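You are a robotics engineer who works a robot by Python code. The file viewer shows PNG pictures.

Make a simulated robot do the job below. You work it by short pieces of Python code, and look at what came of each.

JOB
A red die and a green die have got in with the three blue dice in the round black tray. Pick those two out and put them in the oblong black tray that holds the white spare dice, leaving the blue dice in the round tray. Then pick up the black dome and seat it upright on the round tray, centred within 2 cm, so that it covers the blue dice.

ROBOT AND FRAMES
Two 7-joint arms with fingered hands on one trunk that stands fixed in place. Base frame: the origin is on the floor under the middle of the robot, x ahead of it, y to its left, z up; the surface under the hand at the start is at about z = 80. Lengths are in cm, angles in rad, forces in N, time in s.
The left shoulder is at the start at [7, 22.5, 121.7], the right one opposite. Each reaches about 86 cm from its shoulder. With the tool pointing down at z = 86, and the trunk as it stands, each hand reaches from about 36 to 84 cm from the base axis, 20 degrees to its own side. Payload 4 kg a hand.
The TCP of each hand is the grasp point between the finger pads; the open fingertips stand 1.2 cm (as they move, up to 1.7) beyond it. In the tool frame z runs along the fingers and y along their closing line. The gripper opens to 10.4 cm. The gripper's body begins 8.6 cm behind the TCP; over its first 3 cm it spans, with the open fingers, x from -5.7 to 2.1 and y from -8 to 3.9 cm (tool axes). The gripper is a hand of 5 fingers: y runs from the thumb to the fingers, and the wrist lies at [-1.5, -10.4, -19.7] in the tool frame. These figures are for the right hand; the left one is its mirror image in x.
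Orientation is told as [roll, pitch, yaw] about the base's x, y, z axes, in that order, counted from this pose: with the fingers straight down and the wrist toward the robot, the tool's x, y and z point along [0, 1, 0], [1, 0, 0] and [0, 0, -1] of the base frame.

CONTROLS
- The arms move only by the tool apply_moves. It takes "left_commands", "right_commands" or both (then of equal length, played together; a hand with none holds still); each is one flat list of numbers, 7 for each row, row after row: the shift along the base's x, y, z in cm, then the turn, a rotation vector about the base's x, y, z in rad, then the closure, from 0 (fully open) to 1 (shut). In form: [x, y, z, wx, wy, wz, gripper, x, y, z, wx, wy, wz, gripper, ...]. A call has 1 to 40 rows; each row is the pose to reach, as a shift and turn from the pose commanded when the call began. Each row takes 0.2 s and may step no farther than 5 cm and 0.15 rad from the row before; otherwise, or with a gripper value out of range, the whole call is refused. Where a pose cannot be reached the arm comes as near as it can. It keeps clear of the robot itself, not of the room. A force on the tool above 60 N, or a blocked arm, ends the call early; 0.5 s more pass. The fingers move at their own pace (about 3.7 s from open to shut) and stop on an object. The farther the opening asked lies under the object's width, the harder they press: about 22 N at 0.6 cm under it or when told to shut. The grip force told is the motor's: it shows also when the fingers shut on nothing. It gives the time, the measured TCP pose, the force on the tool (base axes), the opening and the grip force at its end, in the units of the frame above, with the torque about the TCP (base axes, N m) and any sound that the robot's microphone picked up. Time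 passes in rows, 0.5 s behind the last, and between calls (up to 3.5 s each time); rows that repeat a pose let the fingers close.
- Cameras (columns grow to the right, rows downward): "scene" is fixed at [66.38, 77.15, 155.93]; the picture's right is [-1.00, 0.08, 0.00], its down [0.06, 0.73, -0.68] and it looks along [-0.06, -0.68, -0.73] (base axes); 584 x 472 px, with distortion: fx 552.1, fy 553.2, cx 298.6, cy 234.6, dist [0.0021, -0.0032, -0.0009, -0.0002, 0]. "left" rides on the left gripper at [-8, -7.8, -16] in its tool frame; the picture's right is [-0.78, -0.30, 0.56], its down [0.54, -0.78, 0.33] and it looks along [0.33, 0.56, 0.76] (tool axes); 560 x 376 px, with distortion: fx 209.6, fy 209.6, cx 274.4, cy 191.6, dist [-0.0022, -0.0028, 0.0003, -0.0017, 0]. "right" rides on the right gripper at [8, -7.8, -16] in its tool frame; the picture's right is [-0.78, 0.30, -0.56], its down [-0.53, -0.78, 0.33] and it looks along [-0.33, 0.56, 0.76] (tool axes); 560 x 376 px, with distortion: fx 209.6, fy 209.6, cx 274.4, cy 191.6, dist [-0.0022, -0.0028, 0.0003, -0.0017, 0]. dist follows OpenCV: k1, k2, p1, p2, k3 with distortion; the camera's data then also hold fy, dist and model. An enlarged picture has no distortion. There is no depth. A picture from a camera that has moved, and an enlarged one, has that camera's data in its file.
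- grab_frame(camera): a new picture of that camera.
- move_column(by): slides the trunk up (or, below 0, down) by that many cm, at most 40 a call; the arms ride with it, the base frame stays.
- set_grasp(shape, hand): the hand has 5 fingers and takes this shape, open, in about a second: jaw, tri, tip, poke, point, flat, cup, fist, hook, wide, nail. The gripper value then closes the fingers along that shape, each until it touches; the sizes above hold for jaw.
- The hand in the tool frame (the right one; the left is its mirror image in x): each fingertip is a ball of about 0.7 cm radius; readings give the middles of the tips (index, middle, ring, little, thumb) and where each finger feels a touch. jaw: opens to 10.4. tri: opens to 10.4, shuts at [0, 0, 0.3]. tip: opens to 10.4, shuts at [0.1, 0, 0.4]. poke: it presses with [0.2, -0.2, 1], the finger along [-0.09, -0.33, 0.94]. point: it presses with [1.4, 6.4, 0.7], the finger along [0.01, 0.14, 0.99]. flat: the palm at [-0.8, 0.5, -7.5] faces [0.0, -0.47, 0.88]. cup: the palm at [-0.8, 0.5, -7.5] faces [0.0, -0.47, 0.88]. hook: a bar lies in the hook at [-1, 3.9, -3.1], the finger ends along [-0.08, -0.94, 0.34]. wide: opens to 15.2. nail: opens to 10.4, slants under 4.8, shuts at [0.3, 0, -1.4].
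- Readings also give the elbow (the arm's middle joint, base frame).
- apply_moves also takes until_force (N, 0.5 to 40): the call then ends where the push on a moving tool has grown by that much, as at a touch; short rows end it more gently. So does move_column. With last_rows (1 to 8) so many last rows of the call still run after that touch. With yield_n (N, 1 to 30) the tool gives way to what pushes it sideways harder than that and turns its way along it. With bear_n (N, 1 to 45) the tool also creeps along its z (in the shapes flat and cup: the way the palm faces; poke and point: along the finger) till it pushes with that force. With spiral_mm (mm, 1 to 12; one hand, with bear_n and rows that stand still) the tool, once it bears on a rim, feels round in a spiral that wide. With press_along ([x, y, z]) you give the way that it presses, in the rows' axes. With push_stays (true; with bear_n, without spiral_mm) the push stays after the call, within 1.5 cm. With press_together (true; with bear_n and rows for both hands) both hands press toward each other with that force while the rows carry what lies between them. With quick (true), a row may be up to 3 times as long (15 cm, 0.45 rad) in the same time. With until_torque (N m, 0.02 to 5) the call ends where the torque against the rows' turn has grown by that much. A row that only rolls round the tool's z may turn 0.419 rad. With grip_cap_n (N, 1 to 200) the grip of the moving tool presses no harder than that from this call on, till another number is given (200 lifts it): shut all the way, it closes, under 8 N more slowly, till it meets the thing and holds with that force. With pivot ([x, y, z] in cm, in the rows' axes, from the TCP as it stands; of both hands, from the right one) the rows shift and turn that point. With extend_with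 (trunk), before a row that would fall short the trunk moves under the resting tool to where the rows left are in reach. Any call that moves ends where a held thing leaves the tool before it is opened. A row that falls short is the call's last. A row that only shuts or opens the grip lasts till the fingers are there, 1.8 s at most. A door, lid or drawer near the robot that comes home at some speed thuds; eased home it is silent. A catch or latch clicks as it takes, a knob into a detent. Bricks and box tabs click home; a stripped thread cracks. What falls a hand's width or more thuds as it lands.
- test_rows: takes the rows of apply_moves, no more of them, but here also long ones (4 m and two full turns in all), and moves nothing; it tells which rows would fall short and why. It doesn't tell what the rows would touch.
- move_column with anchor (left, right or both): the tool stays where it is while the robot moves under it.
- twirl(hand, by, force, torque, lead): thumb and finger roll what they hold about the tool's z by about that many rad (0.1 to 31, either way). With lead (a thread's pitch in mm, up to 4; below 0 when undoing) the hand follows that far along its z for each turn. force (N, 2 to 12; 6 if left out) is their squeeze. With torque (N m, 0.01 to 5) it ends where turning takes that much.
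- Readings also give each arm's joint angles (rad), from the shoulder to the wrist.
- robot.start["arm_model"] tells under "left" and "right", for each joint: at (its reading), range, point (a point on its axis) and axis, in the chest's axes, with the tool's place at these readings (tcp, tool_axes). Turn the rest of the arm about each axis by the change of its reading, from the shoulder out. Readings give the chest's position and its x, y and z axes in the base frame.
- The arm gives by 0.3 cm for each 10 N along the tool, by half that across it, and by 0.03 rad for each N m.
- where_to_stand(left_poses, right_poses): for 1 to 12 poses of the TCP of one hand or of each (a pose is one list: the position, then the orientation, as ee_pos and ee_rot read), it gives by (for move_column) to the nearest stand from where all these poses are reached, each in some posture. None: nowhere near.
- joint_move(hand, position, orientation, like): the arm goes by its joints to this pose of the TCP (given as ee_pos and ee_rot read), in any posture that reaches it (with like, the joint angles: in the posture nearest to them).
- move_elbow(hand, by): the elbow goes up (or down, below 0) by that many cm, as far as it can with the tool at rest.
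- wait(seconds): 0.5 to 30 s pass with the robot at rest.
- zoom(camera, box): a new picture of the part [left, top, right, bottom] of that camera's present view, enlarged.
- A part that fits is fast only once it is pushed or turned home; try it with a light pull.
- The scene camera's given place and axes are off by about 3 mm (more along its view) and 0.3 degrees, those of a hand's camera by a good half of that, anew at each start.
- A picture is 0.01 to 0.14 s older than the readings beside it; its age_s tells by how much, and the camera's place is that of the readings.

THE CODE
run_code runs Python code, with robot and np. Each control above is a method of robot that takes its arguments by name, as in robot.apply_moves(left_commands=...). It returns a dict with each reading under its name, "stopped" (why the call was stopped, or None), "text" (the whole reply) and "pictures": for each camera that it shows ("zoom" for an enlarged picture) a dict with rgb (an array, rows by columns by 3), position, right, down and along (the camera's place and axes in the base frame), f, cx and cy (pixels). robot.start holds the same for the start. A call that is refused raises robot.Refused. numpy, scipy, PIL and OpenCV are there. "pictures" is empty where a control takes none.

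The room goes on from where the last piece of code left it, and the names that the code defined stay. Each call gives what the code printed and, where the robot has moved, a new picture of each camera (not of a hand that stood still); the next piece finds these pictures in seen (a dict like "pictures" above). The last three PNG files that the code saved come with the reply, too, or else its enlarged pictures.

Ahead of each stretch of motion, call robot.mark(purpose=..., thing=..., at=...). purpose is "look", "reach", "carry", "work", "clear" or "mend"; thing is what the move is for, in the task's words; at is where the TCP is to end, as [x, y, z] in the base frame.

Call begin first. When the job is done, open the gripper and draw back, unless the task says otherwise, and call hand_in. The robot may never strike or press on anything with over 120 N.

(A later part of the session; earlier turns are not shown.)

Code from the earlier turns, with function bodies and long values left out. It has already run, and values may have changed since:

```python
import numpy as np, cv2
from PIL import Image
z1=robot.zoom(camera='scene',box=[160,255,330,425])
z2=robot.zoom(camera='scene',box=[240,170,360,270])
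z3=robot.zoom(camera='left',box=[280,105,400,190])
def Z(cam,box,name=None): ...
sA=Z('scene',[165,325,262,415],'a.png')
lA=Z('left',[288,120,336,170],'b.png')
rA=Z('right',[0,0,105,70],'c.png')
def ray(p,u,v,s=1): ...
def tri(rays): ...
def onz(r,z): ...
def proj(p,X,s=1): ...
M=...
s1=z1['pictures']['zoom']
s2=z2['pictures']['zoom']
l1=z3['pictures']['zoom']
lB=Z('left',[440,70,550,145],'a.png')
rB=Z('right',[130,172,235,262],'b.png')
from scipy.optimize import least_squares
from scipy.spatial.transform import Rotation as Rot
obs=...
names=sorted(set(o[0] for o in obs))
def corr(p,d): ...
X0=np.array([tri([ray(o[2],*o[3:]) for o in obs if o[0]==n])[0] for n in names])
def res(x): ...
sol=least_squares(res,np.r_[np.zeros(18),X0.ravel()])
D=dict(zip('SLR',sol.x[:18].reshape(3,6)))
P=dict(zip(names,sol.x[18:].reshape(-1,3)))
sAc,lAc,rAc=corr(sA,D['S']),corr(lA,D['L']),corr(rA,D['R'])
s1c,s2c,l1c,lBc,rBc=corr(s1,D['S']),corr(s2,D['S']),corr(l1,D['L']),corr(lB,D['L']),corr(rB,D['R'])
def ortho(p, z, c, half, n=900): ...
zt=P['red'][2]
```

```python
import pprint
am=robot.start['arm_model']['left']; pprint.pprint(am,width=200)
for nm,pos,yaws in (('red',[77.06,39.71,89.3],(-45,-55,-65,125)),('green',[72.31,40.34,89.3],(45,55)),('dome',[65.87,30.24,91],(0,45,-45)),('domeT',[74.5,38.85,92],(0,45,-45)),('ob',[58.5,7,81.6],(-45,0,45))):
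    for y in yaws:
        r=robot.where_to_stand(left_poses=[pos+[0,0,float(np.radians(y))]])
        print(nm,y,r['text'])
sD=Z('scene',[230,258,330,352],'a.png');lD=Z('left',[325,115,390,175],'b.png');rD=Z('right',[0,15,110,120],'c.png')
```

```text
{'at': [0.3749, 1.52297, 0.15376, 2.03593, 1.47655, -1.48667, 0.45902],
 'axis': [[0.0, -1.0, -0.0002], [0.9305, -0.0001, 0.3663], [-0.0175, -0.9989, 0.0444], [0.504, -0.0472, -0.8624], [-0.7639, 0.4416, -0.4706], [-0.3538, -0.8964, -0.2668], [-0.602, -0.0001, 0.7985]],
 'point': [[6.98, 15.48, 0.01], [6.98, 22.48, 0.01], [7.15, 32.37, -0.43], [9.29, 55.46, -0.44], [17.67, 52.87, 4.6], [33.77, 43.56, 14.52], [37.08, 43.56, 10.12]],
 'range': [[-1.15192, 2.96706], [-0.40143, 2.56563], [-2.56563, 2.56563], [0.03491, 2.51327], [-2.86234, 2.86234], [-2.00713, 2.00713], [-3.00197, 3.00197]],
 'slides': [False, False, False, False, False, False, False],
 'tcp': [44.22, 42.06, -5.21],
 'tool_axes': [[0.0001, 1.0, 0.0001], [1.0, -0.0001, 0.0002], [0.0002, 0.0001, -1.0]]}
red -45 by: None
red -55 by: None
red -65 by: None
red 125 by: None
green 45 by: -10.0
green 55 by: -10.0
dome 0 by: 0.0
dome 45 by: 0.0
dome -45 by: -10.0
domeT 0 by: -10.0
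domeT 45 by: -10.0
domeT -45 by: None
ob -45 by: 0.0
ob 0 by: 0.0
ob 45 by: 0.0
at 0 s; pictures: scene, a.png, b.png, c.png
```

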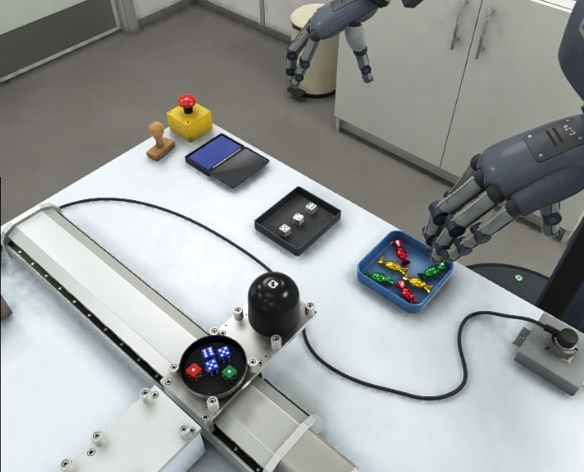

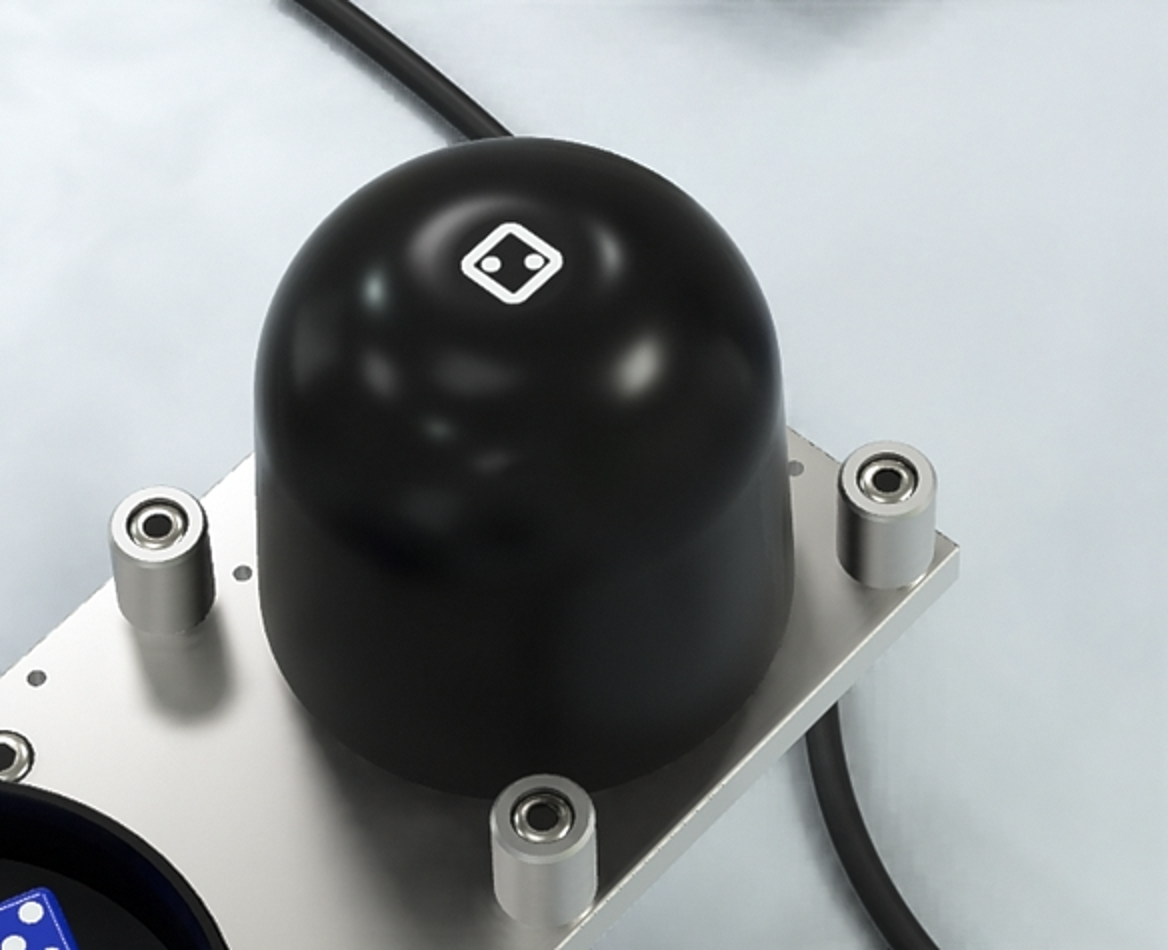

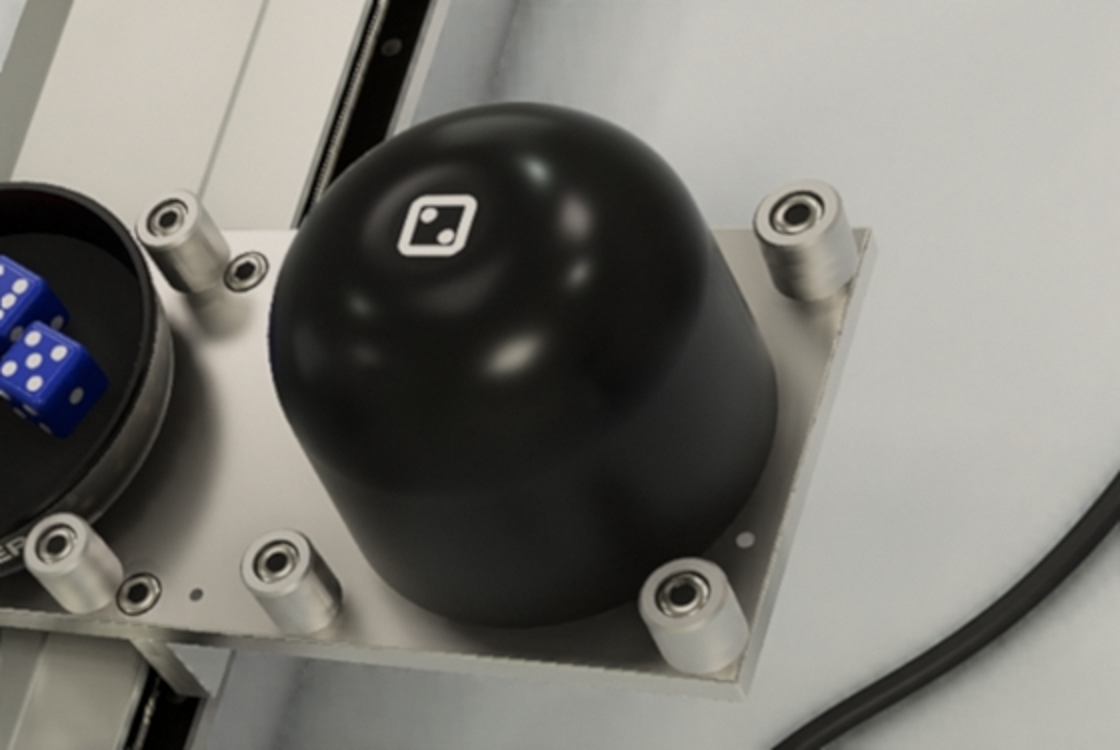

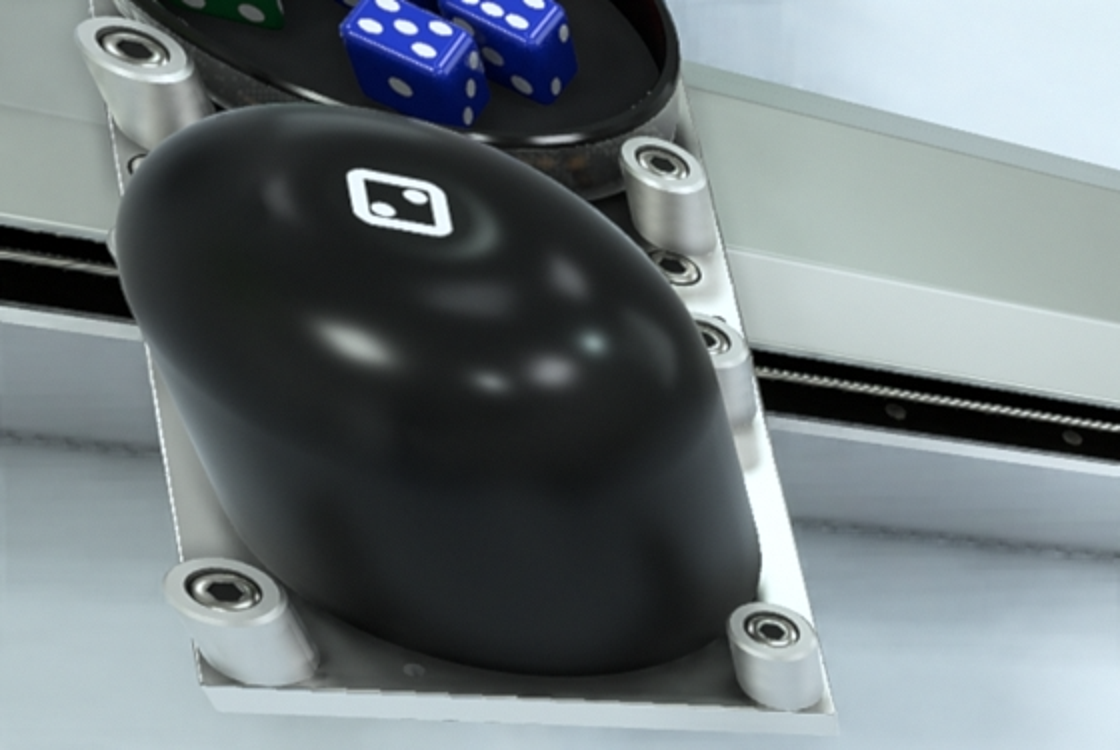

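```python
R0=np.array([[0,1,0],[1,0,0],[0,0,-1]],float).T
def Rtool(rpy): return Rot.from_euler('xyz',rpy).as_matrix()@R0
def rpy_of(R): return Rot.from_matrix(R@R0.T).as_euler('xyz')
def ori(yaw,lean=0,pitch=0):
    # lean about the closing line (+ : wrist goes to the tool's -x side), pitch about tool x (+ : wrist goes back)
    return (Rot.from_euler('z',yaw,degrees=True)*Rot.from_euler('x',lean,degrees=True)*Rot.from_euler('y',-pitch,degrees=True)).as_matrix()@R0
for yaw in(-45,-50,-55,-60):
    for lean,pt in((15,0),(20,0),(25,0),(30,0),(20,8),(25,8)):
        R=ori(yaw,lean,pt);w=np.array([77.06,39.71,89.4])+R@[1.5,-10.4,-19.7]
        r=robot.where_to_stand(left_poses=[[77.06,39.71,z]+list(map(float,rpy_of(R))) for z in(89.4,94)])
        print(yaw,lean,pt,w,round(np.hypot(w[0]-7,w[1]-22.5),1),r['text'])
# rim fit from scene zoom
inner=[(241,420),(290,278),(400,172),(600,117),(760,145),(880,250),(921,380),(890,530),(780,660),(570,720),(380,680),(265,550)]
outer=[(222,420),(275,265),(400,157),(600,102),(770,130),(895,240),(937,380)]
floor=[(272,480),(330,315),(620,184),(830,265),(905,440)]
def cfit(pts):
    A=np.c_[2*pts[:,:2],np.ones(len(pts))];s=np.linalg.lstsq(A,(pts[:,:2]**2).sum(1),rcond=None)[0]
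    r=np.sqrt(s[2]+s[0]**2+s[1]**2);return s[:2],r,np.std(np.linalg.norm(pts[:,:2]-s[:2],axis=1))
for z in(89.2,89.4,89.6):
    print(z,cfit(np.array([onz(ray(sAc,*q,2),z) for q in inner])),cfit(np.array([onz(ray(sAc,*q,2),z) for q in outer])))
print('floor',cfit(np.array([onz(ray(sAc,*q,2),88.03) for q in floor])))
im=np.hstack([ortho(sAc,89.55,P['red'],2,560),ortho(sAc,89.55,P['green'],2,560)])
im2=np.hstack([ortho(lAc,89.55,P['red'],2,560),ortho(lAc,89.55,P['green'],2,560)])
Image.fromarray(np.vstack([im,im2])).save('a.png')
sDc,lDc,rDc=corr(sD,D['S']),corr(lD,D['L']),corr(rD,D['R'])
print('hole',tri([ray(sDc,795,468,2),ray(lDc,745,540,2),ray(rDc,414,669,2)]))
def draw(p,curves,s=2,g=0.55):
    im=cv2.resize(p['rgb'],None,fx=s,fy=s,interpolation=cv2.INTER_CUBIC);im=(255*(im/255.)**g).astype(np.uint8)
    for c in curves:
        for u,v in proj(p,c,s): cv2.circle(im,(int(round(u)),int(round(v))),1,(255,0,0),-1)
    return im
def circ(c,r,z,n=90):
    t=np.linspace(0,2*np.pi,n,endpoint=False);return np.c_[c[0]+r*np.cos(t),c[1]+r*np.sin(t),np.full(n,z)]
cs=[circ(P['dome'],3.9,87.25),circ(P['dome'],3.7,91.5)]
Image.fromarray(draw(sDc,cs)).save('b.png');Image.fromarray(draw(lDc,cs)).save('c.png')
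```

```text
-45 15 0 [ 67.13  44.48 108.82] 64.0 by: None
-45 20 0 [ 65.94  43.3  108.42] 62.5 by: None
-45 25 0 [ 64.78  42.14 107.89] 61.0 by: None
-45 30 0 [ 63.66  41.02 107.21] 59.6 by: -10.0
-45 20 8 [ 64.47  45.56 106.88] 61.9 by: None
-45 25 8 [ 63.4  44.5 106.4] 60.5 by: -10.0
-50 15 0 [ 67.58  45.33 108.82] 64.7 by: None
-50 20 0 [ 66.29  44.25 108.42] 63.2 by: None
-50 25 0 [ 65.04  43.2  107.89] 61.6 by: None
-50 30 0 [ 63.82  42.18 107.21] 60.1 by: -10.0
-50 20 8 [ 65.03  46.64 106.88] 62.8 by: None
-50 25 8 [ 63.87  45.67 106.4 ] 61.4 by: None
-55 15 0 [ 68.11  46.14 108.82] 65.5 by: None
-55 20 0 [ 66.73  45.17 108.42] 63.9 by: None
-55 25 0 [ 65.39  44.23 107.89] 62.3 by: None
-55 30 0 [ 64.09  43.32 107.21] 60.8 by: -10.0
-55 20 8 [ 65.67  47.66 106.88] 63.8 by: None
-55 25 8 [ 64.44  46.79 106.4 ] 62.4 by: None
-60 15 0 [ 68.7   46.89 108.82] 66.3 by: None
-60 20 0 [ 67.25  46.05 108.42] 64.7 by: None
-60 25 0 [ 65.83  45.23 107.89] 63.1 by: None
-60 30 0 [ 64.45  44.44 107.21] 61.5 by: None
-60 20 8 [ 66.41  48.62 106.88] 64.9 by: None
-60 25 8 [ 65.11  47.87 106.4 ] 63.4 by: None
89.2 (array([74.48, 38.77]), np.float64(4.348442084365391), np.float64(0.05908765585724266)) (array([74.54, 38.73]), np.float64(4.561502471103272), np.float64(0.03609094638082057))
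89.4 (array([74.46, 38.88]), np.float64(4.335378814763754), np.float64(0.058910149071238115)) (array([74.51, 38.84]), np.float64(4.547799141172845), np.float64(0.03598252461652889))
89.6 (array([74.43, 39.  ]), np.float64(4.322315545163413), np.float64(0.058732642285233325)) (array([74.49, 38.96]), np.float64(4.5340958112425875), np.float64(0.03587410285223407))
floor (array([74.56, 38.8 ]), np.float64(4.071731493880403), np.float64(0.0377067356387184))
hole (array([61.81, 28.73, 87.44]), [0.01, 0.01, 0.02])
at 0 s; pictures: scene, a.png, b.png, c.png
```

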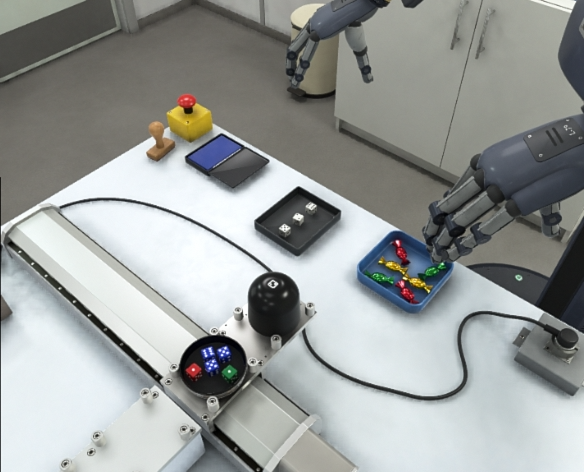

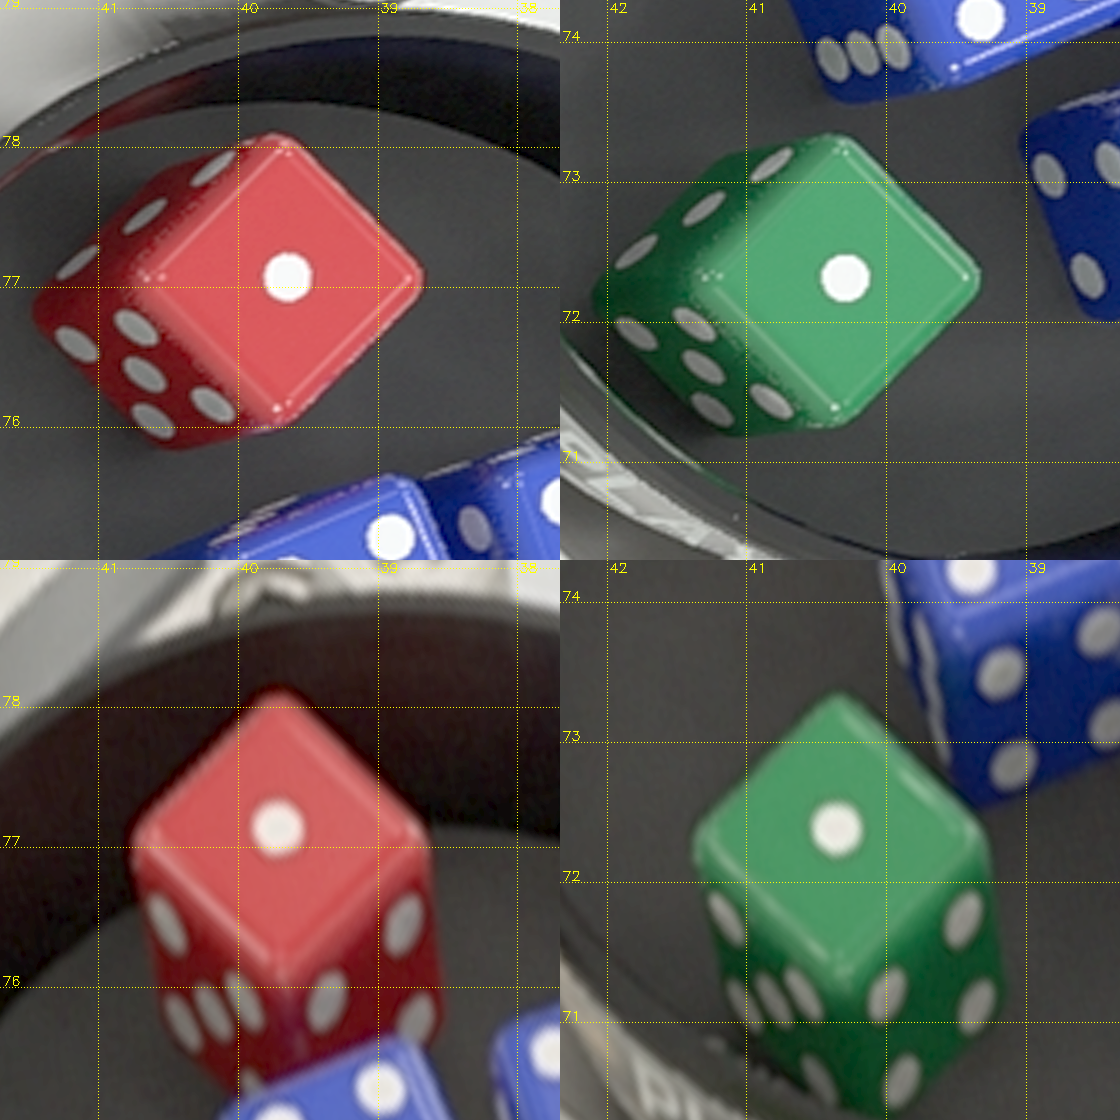

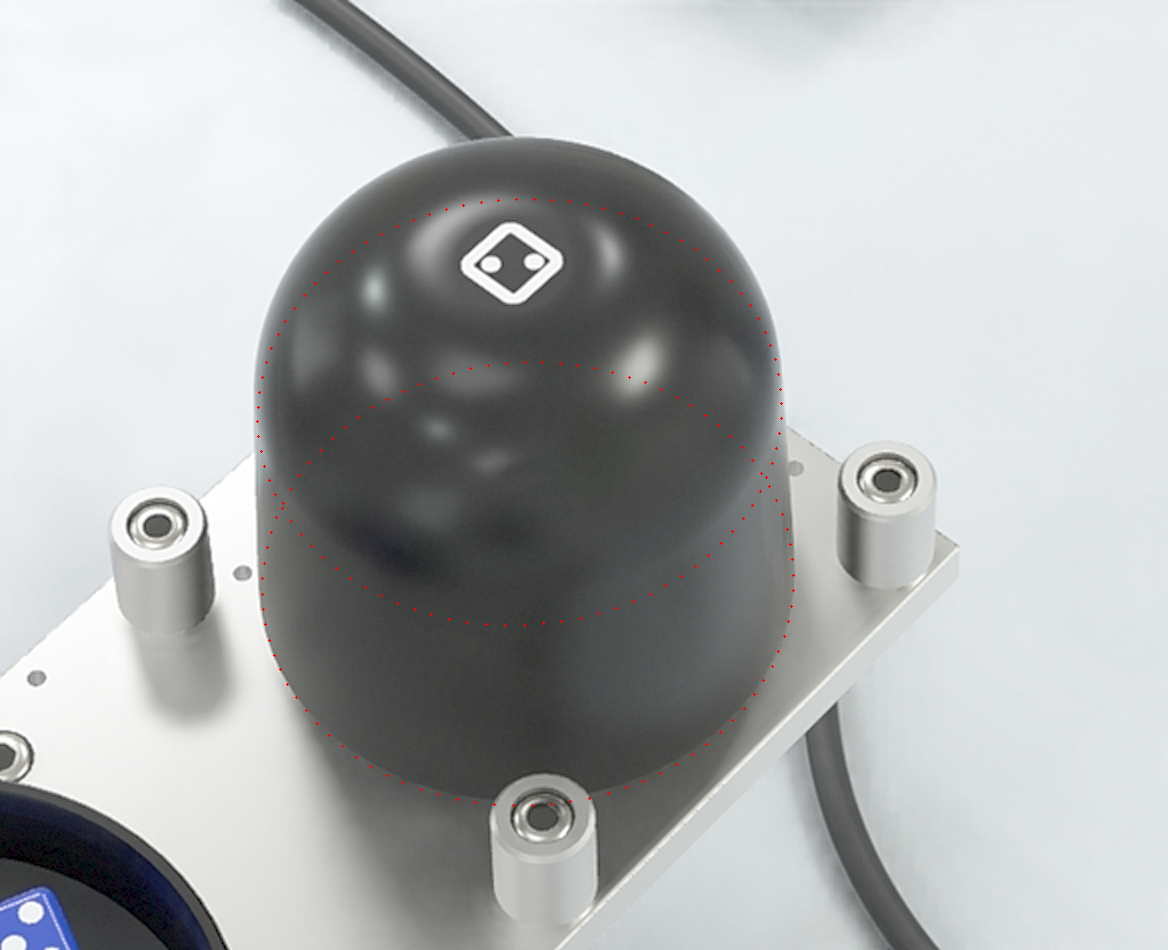

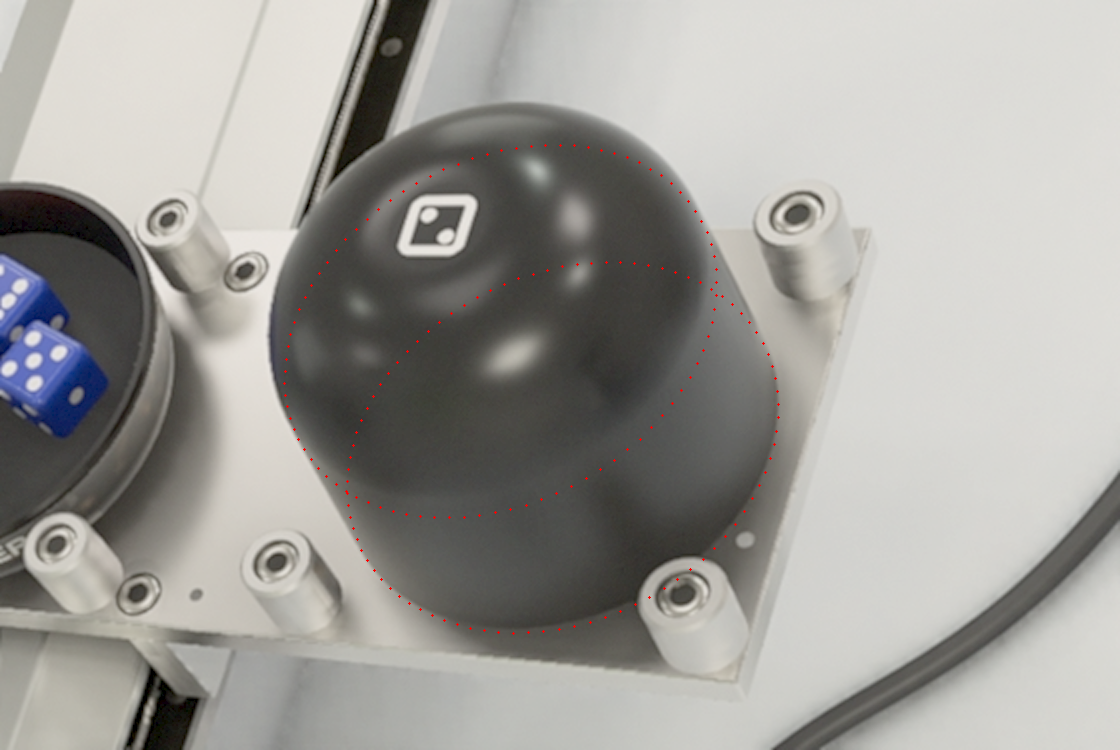

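```python
def fk(q,side='left',all_=False):
    m=robot.start['arm_model'][side];R=np.eye(3);t=np.zeros(3);pts=[]
    for i in range(7):
        a=np.array(m['axis'][i]);a=a/np.linalg.norm(a);p=np.array(m['point'][i]);pts.append(R@p+t)
        Ri=Rot.from_rotvec(a*(q[i]-m['at'][i])).as_matrix()
        t=R@(p-Ri@p)+t;R=R@Ri
    o=(R@np.array(m['tcp'])+t,R@np.array(m['tool_axes']).T)
    return o+(pts,) if all_ else o
q=np.array(am['at'])
for q4 in(0.035,0.1,0.2,0.3,0.4,0.5,0.6,0.7,0.8):
    q[3]=q4;pts=fk(q,all_=True)[2];print(q4,np.linalg.norm(pts[5]-pts[1]))
p0=np.array(robot.start['left_ee_pos'])
def row(p,R,g,p0,Rs): return list(map(float,np.r_[np.array(p)-p0,Rot.from_matrix(R@Rs.T).as_rotvec(),g]))
dz=13
for yaw,lean in((-50,18),(-50,22),(-55,20),(-55,23),(-55,26),(-55,30),(-60,28)):
    R=ori(yaw,lean)
    rows=row([62,25,98+dz],ori(yaw/2,lean/2),0,p0,R0)+row([76,39,94+dz],R,0,p0,R0)+row([77.06,39.71,89.4+dz],R,0,p0,R0)
    print(yaw,lean,robot.test_rows(left_commands=rows)['text'])
```

```text
0.035 64.05840802456049
0.1 64.11820628374727
0.2 64.07810075907139
0.3 63.87799040952065
0.4 63.51837688989769
0.5 63.00016175934227
0.6 62.32464430475776
0.7 61.493518410020215
0.8 60.50886848568475
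-50 18 every row is in reach
left fingertips at the last pose, as now bent (base frame): [[80.3, 35.0, 102.0], [81.6, 36.0, 102.4], [82.8, 36.9, 103.3], [83.3, 37.6, 105.6], [73.2, 44.3, 102.3]]
-50 22 every row is in reach
left fingertips at the last pose, as now bent (base frame): [[80.3, 35.0, 102.0], [81.6, 36.0, 102.5], [82.8, 36.8, 103.5], [83.1, 37.5, 105.8], [73.2, 44.3, 102.3]]
-55 20 every row is in reach
left fingertips at the last pose, as now bent (base frame): [[79.9, 34.7, 102.0], [81.3, 35.6, 102.5], [82.5, 36.4, 103.4], [83.0, 37.0, 105.7], [73.6, 44.6, 102.3]]
-55 23 every row is in reach
left fingertips at the last pose, as now bent (base frame): [[79.9, 34.8, 101.9], [81.3, 35.6, 102.5], [82.5, 36.3, 103.6], [82.9, 36.9, 105.9], [73.6, 44.6, 102.3]]
-55 26 every row is in reach
left fingertips at the last pose, as now bent (base frame): [[79.9, 34.8, 101.9], [81.3, 35.6, 102.6], [82.5, 36.3, 103.7], [82.7, 36.8, 106.1], [73.6, 44.6, 102.3]]
-55 30 every row is in reach
left fingertips at the last pose, as now bent (base frame): [[80.0, 34.8, 101.9], [81.3, 35.6, 102.7], [82.4, 36.2, 103.9], [82.5, 36.7, 106.3], [73.6, 44.7, 102.3]]
-60 28 every row is in reach
left fingertips at the last pose, as now bent (base frame): [[79.5, 34.5, 101.9], [80.9, 35.2, 102.6], [82.1, 35.8, 103.8], [82.3, 36.3, 106.2], [74.1, 44.9, 102.3]]
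at 0 s; pictures: scene
```

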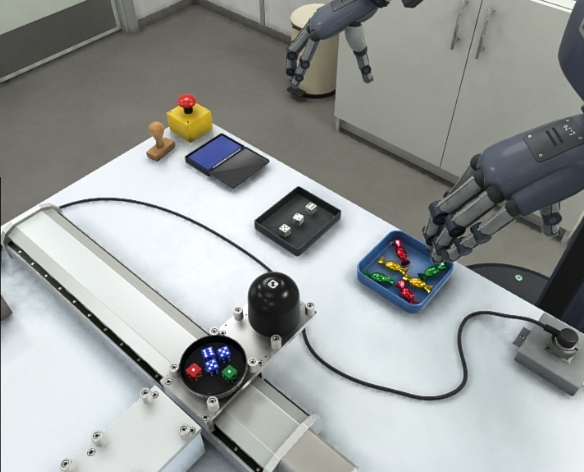

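```python
from scipy.interpolate import CubicSpline, PchipInterpolator
from scipy.spatial.transform import Slerp
cmd={'left':[np.array(robot.start['left_ee_pos']),Rtool(robot.start['left_ee_rot'])],'right':[np.array(robot.start['right_ee_pos']),Rtool(robot.start['right_ee_rot'])]}
def sync(r,h='left'): cmd[h]=[np.array(r[h+'_ee_pos']),Rtool(r[h+'_ee_rot'])]
def ease(t): return t*t*(3-2*t)
def bez(ctrl,t):
    c=[np.array(x,float) for x in ctrl]
    while len(c)>1:c=[(1-t)*a+t*b for a,b in zip(c,c[1:])]
    return c[0]
def plan(h,ctrl,R1,g,n,rot=(0,1)):
    p0,Rs=cmd[h];sl=Slerp([0,1],Rot.from_matrix([Rs,R1]));out=[]
    for i in range(1,n+1):
        t=i/n;s=0.5*t+0.5*ease(t);tr=np.clip((t-rot[0])/(rot[1]-rot[0]),0,1);tr=0.5*tr+0.5*ease(tr)
        out.append((bez([p0]+list(ctrl),s),sl(tr).as_matrix(),g(t) if callable(g) else g))
    return out
def rows_of(h,pl): return sum((row(p,R,g,*cmd[h]) for p,R,g in pl),[])
def go(pl,plr=None,**kw):
    global last
    a=dict(left_commands=rows_of('left',pl))
    if plr:a['right_commands']=rows_of('right',plr)
    last=r=robot.apply_moves(**a,**kw)
    if r['stopped']: sync(r)
    else:
        cmd['left']=[pl[-1][0],pl[-1][1]]
        if plr: cmd['right']=[plr[-1][0],plr[-1][1]]
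    print('\n'.join(l for l in r['text'].split('\n') if plr or not l.startswith('right')));return r
def tips(r): return np.array(r['left_ee_pos'])+np.array(r['left_fingertips'])@Rtool(r['left_ee_rot']).T
robot.mark(purpose='reach',thing='green die',at=[72.3,40.3,92.5])
r=robot.set_grasp(shape='tip',hand='left');print(r['left_fingertips'])
r=robot.move_column(by=-12);print(r['text'])
sync(r);sync(r,'right')
pl=plan('left',[[62,42,104],[72.3,40.34,101],[72.3,40.34,92.8]],ori(48),0.77,16,rot=(0,0.85))
plr=plan('right',[[50,-14,101],[44,-28,101]],R0,0,16)
print(robot.test_rows(left_commands=rows_of('left',pl),right_commands=rows_of('right',plr))['text'])
```

```text
[[-0.1, 5.78, 0.25], [0.93, -0.4, -4.33], [2.56, -0.72, -4.99], [3.66, -0.91, -5.52], [0.04, -6.01, 0.18]]
t: 2.9
left_ee_pos: [44.29, 42.05, 104.55]
left_ee_rot: [0.0, 0.0, 0.0]
left_contact_force: [-0.4, 1.1, -0.4]
left_torque: [0.04, -0.03, 0.02]
left_grip_width: 10.38
left_grip_force: 0.0
left_shape: tip
left_fingertips: [[-0.06, 5.85, 0.21], [0.89, -0.36, -4.7], [2.51, -0.75, -5.53], [3.64, -0.81, -6.02], [0.02, -6.06, 0.26]]
left_joint angles: [0.367, 1.524, 0.164, 2.035, 1.478, -1.487, 0.457]
left_elbow: [9.5, 55.81, 109.31]
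right_ee_pos: [54.49, -0.81, 95.24]
right_ee_rot: [-0.001, 0.001, 0.0]
right_contact_force: [-0.7, 0.7, -0.1]
right_torque: [0.03, 0.01, 0.0]
right_grip_width: 10.37
right_grip_force: 0.1
right_shape: jaw
right_fingertips: [[0.6, 5.83, 0.3], [-1.07, 5.89, 0.37], [-2.85, 5.9, 0.03], [-4.32, 5.71, -1.91], [-0.05, -5.98, 0.26]]
right_joint angles: [1.778, 0.374, -1.644, 1.817, -2.025, 1.454, -1.653]
right_elbow: [37.59, -32.86, 116.13]
trunk travel left (down, up): [-59.2, 34.8]
chest position: [-0.1, -0.08, 109.67]
chest axes: [[1.0, 0.0, 0.0001], [0.0, 1.0, -0.0001], [-0.0001, 0.0001, 1.0]]
every row is in reach
left fingertips at the last pose, as now bent (base frame): [[76.1, 44.7, 92.5], [71.3, 40.7, 97.4], [69.9, 41.5, 98.2], [69.0, 42.2, 98.8], [68.2, 35.9, 92.5]]
right fingertips at the last pose, as now bent (base frame): [[49.7, -27.4, 100.8], [49.8, -29.1, 100.7], [49.8, -30.8, 101.1], [49.6, -32.3, 103.0], [38.0, -28.0, 100.8]]
at 3 s; pictures: scene, right, left
```

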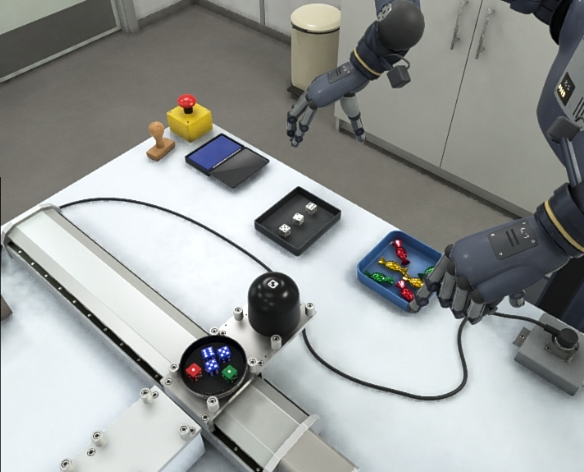

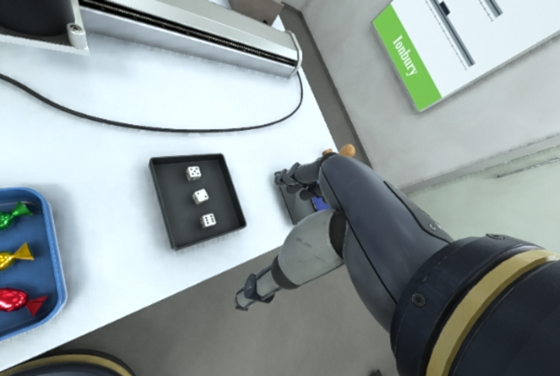

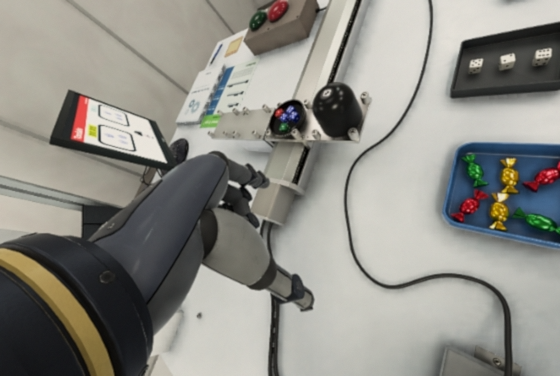

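```python
cmd['left']=[np.array([44.32,42.04,104.47]),R0.copy()]
pl=plan('left',[[62,42,104],[72.3,40.34,101],[72.31,40.34,92.5]],ori(48),0.77,16,rot=(0,0.85))
r=go(pl,plr)
print(tips(r))
a=Z('scene',[170,300,290,400],'a.png');b=Z('left',[225,150,335,225],'b.png')
```

```text
t: 7.1
left_ee_pos: [72.17, 40.46, 92.43]
left_ee_rot: [0.0, 0.003, 0.836]
left_contact_force: [-0.7, 1.0, 0.7]
left_torque: [-0.01, -0.01, 0.0]
left_grip_width: 2.35
left_grip_force: 0.0
left_shape: tip
left_fingertips: [[-0.1, 1.88, 0.43], [0.89, -0.36, -4.7], [2.51, -0.75, -5.53], [3.61, -0.82, -6.21], [-0.04, -1.98, 0.28]]
left_joint angles: [1.26, 0.541, -0.731, 0.99, 0.396, -1.58, 0.941]
left_elbow: [34.98, 38.24, 102.17]
right_ee_pos: [43.97, -28.16, 101.03]
right_ee_rot: [-0.001, 0.001, 0.002]
right_contact_force: [-0.2, 0.8, -0.3]
right_torque: [-0.02, -0.03, 0.02]
right_grip_width: 10.37
right_grip_force: 0.0
right_shape: jaw
right_fingertips: [[0.6, 5.83, 0.3], [-1.07, 5.89, 0.37], [-2.85, 5.9, 0.03], [-4.32, 5.71, -1.91], [-0.05, -5.98, 0.26]]
right_joint angles: [1.916, 1.333, -1.517, 2.309, -1.784, 1.443, -2.154]
right_elbow: [16.21, -54.12, 113.13]
left joints allow a turn about the tool's z of: [1.571, -0.698]
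right joints allow a turn about the tool's z of: [5.411, -0.524]
trunk travel left (down, up): [-59.2, 34.8]
chest position: [-0.06, -0.08, 109.68]
chest axes: [[1.0, 0.0, -0.0002], [0.0, 1.0, -0.0001], [0.0002, 0.0001, 1.0]]
[[73.5  41.79 91.99]
 [71.28 40.8  97.13]
 [69.82 41.6  97.96]
 [68.95 42.29 98.64]
 [70.87 38.96 92.16]]
at 7 s; pictures: scene, right, left, a.png, b.png
```

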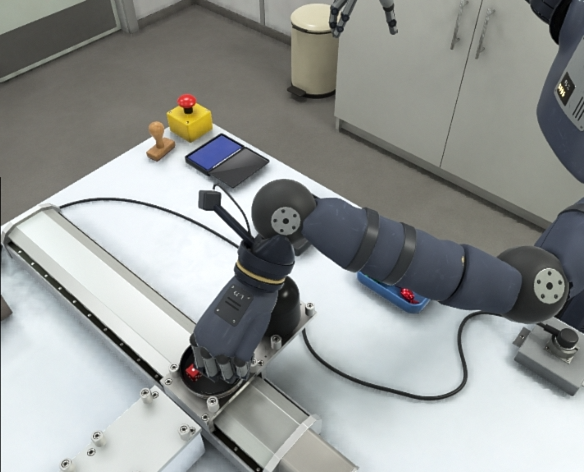

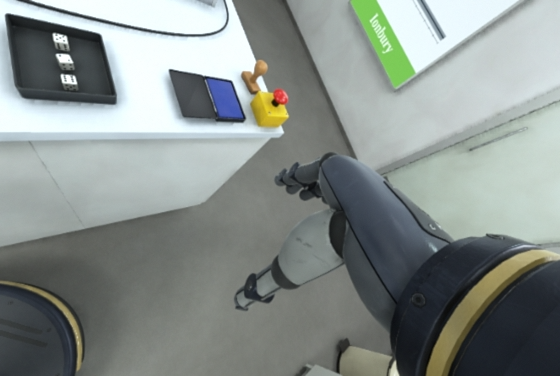

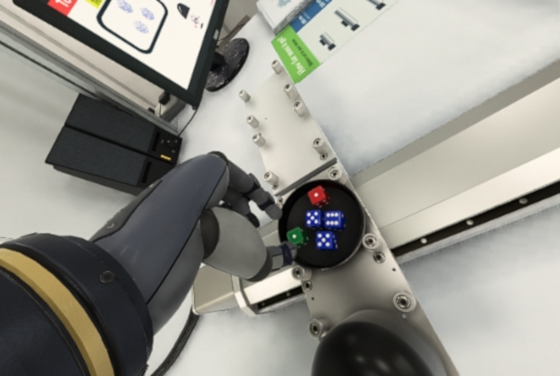

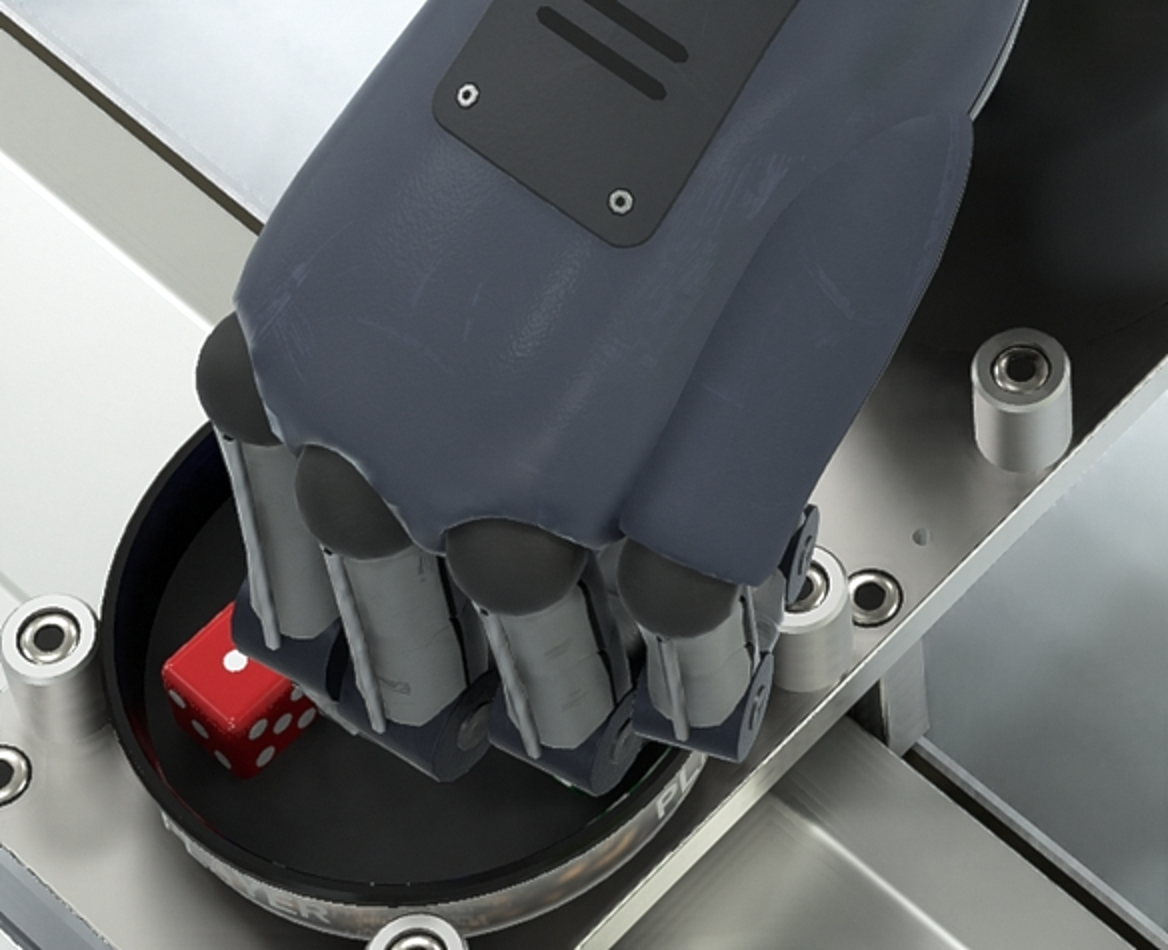

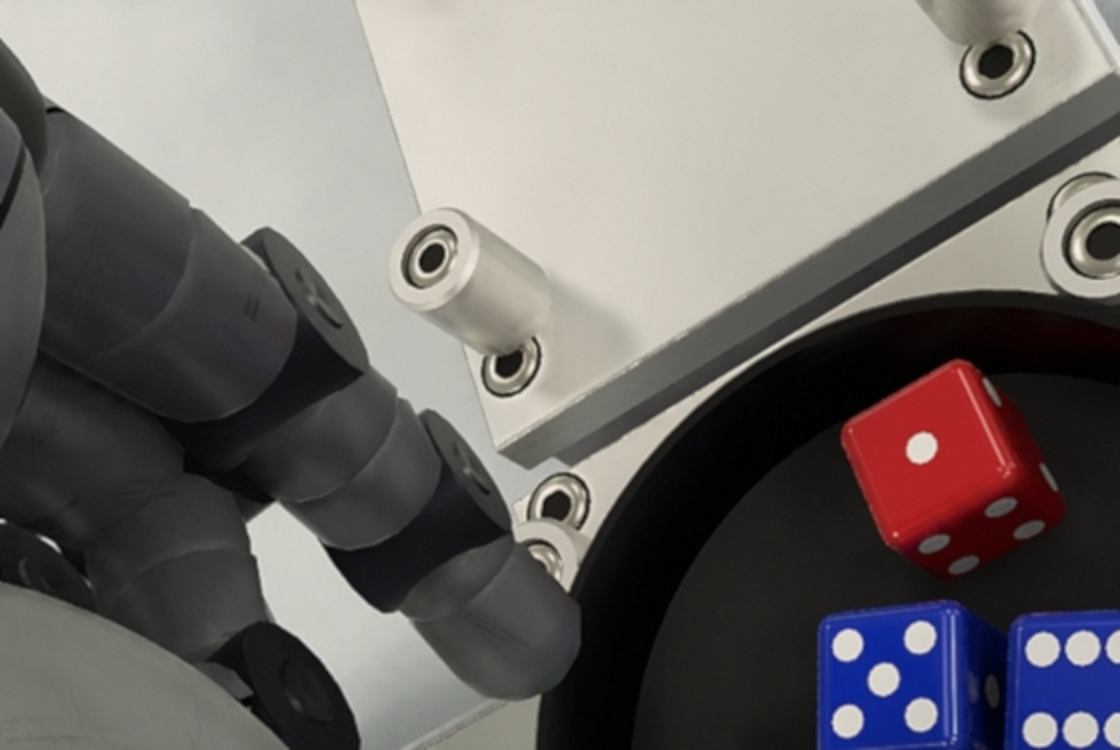

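```python
b=Z('left',[255,180,375,275])
T=tips(r)
def ball(p,c,rad=0.7):
    d=c-p['position'];d/=np.linalg.norm(d);u=np.cross(d,[0,0,1.]);u/=np.linalg.norm(u);v=np.cross(d,u);t=np.linspace(0,6.28,50)[:,None]
    return c+rad*(np.cos(t)*u+np.sin(t)*v)
C=np.array([74.5,38.85])
Image.fromarray(draw(b,[ball(b,T[0]),ball(b,T[4]),circ(C,4.33,89.4),circ(C,4.07,88.03)]+[circ(P[k],0.1,P[k][2],12) for k in P],g=0.6)).save('a.png')
def pip(p,X,rad=14):
    u,v=proj(p,X)[0];g=p['rgb'].astype(float).min(2)
    m=(g>130).astype(np.uint8);n,lab,st,cen=cv2.connectedComponentsWithStats(m)
    ok=[i for i in range(1,n) if st[i,4]>8];i=min(ok,key=lambda i:np.hypot(*(cen[i]-[u,v])));return cen[i]
for k in('red','green','b5','b5mid'):
    uv=pip(b,P[k]);print(k,uv,onz(ray(b,*uv),89.63),P[k])
c=Z('left',[250,215,320,280]);Image.fromarray(draw(c,[ball(c,T[0]),ball(c,T[4])],g=0.55)).save('b.png')
hov1=b
```

```text
red [283.37  57.96] [76.95 39.63 89.63] [77.06 39.71 89.64]
green [197.06 221.41] [72.2  40.29 89.63] [72.31 40.34 89.63]
b5 [312.87 236.06] [72.98 37.23 89.63] [73.08 37.29 89.64]
b5mid [268.48 149.16] [74.58 39.11 89.63] [74.69 39.17 89.63]
at 7 s; pictures: a.png, b.png
```

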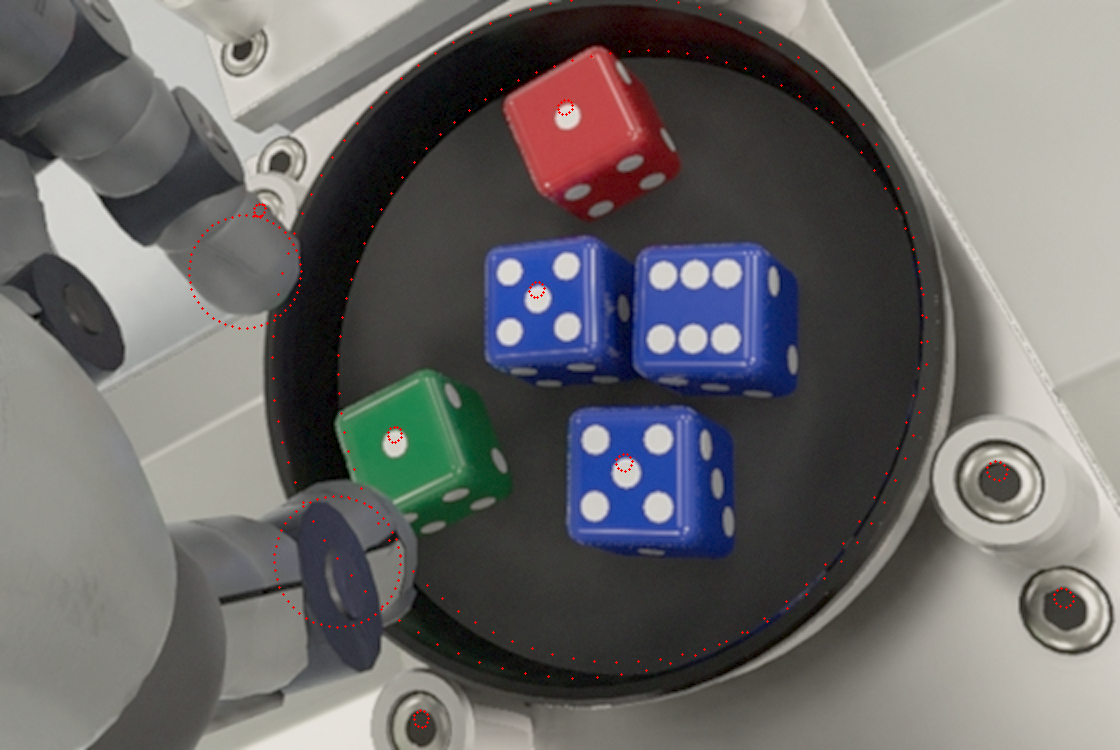

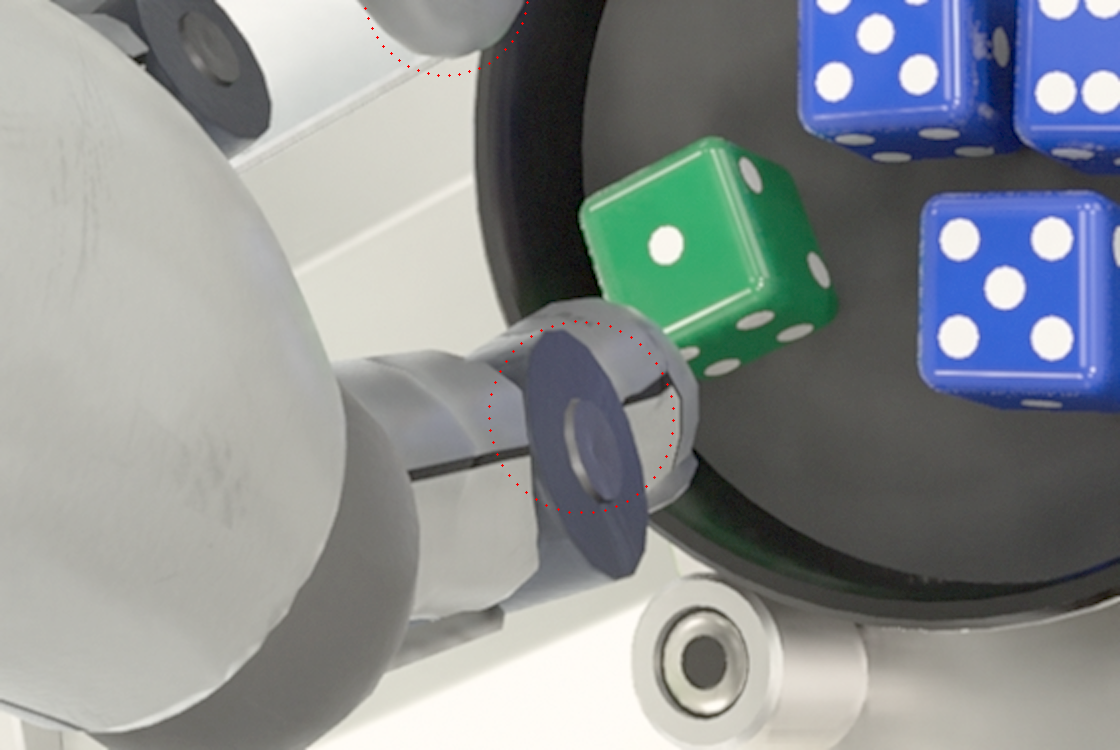

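```python
robot.mark(purpose='reach',thing='green die',at=[72.35,40.33,89.45])
r=go(plan('left',[[72.35,40.33,91],[72.35,40.33,89.45]],ori(51),0.80,7,rot=(0,0.5)),until_force=4)
print(tips(r))
c=Z('left',[240,185,320,270]);Image.fromarray(draw(c,[],g=0.6)).save('b.png')
```

```text
t: 8.9
left_ee_pos: [72.25, 40.39, 89.49]
left_ee_rot: [0.003, 0.005, 0.889]
left_contact_force: [0.2, 0.2, -0.1]
left_torque: [-0.01, 0.02, -0.04]
left_grip_width: 2.32
left_grip_force: 0.0
left_shape: tip
left_fingertips: [[-0.02, 1.63, 0.41], [0.89, -0.36, -4.7], [2.51, -0.75, -5.53], [3.65, -0.77, -6.07], [0.01, -1.84, 0.25]]
left_joint angles: [1.218, 0.524, -0.737, 0.963, 0.36, -1.553, 1.009]
left_elbow: [34.95, 37.79, 101.03]
left joints allow a turn about the tool's z of: [1.571, -0.524]
trunk travel left (down, up): [-59.2, 34.8]
chest position: [-0.07, -0.1, 109.68]
chest axes: [[1.0, 0.0, -0.0002], [0.0, 1.0, 0.0001], [0.0002, -0.0001, 1.0]]
[[73.29 41.64 89.07]
 [71.36 40.68 94.19]
 [69.86 41.4  95.03]
 [68.96 42.1  95.57]
 [71.08 38.97 89.25]]
at 9 s; pictures: scene, left, b.png
```

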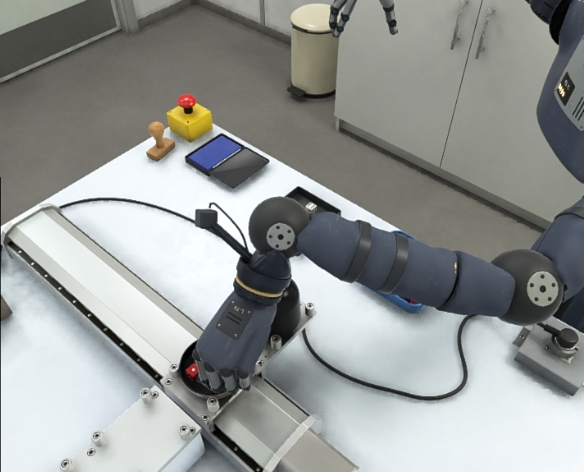

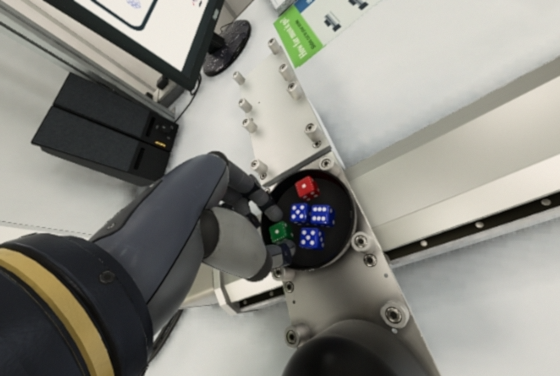

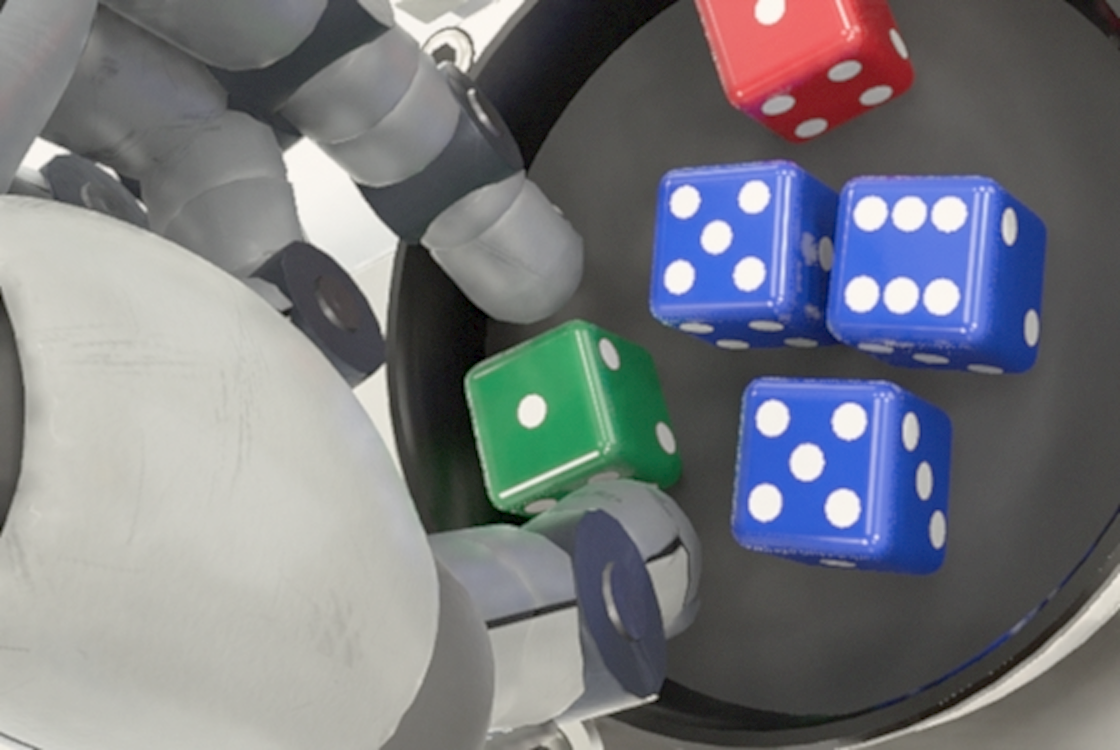

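```python
T=tips(r)
Image.fromarray(draw(c,[ball(c,T[0]),ball(c,T[4],0.8),T[[0,4]]],g=0.6)).save('b.png')
for k in('green','b5','b5mid'):
    uv=pip(c,P[k]);print(k,uv,onz(ray(c,*uv),89.63),P[k])
```

```text
green [265.5  205.05] [72.1  40.33 89.63] [72.31 40.34 89.63]
b5 [402.99 230.54] [72.89 37.28 89.63] [73.08 37.29 89.64]
b5mid [357.82 118.21] [74.48 39.15 89.63] [74.69 39.17 89.63]
at 9 s; pictures: b.png
```

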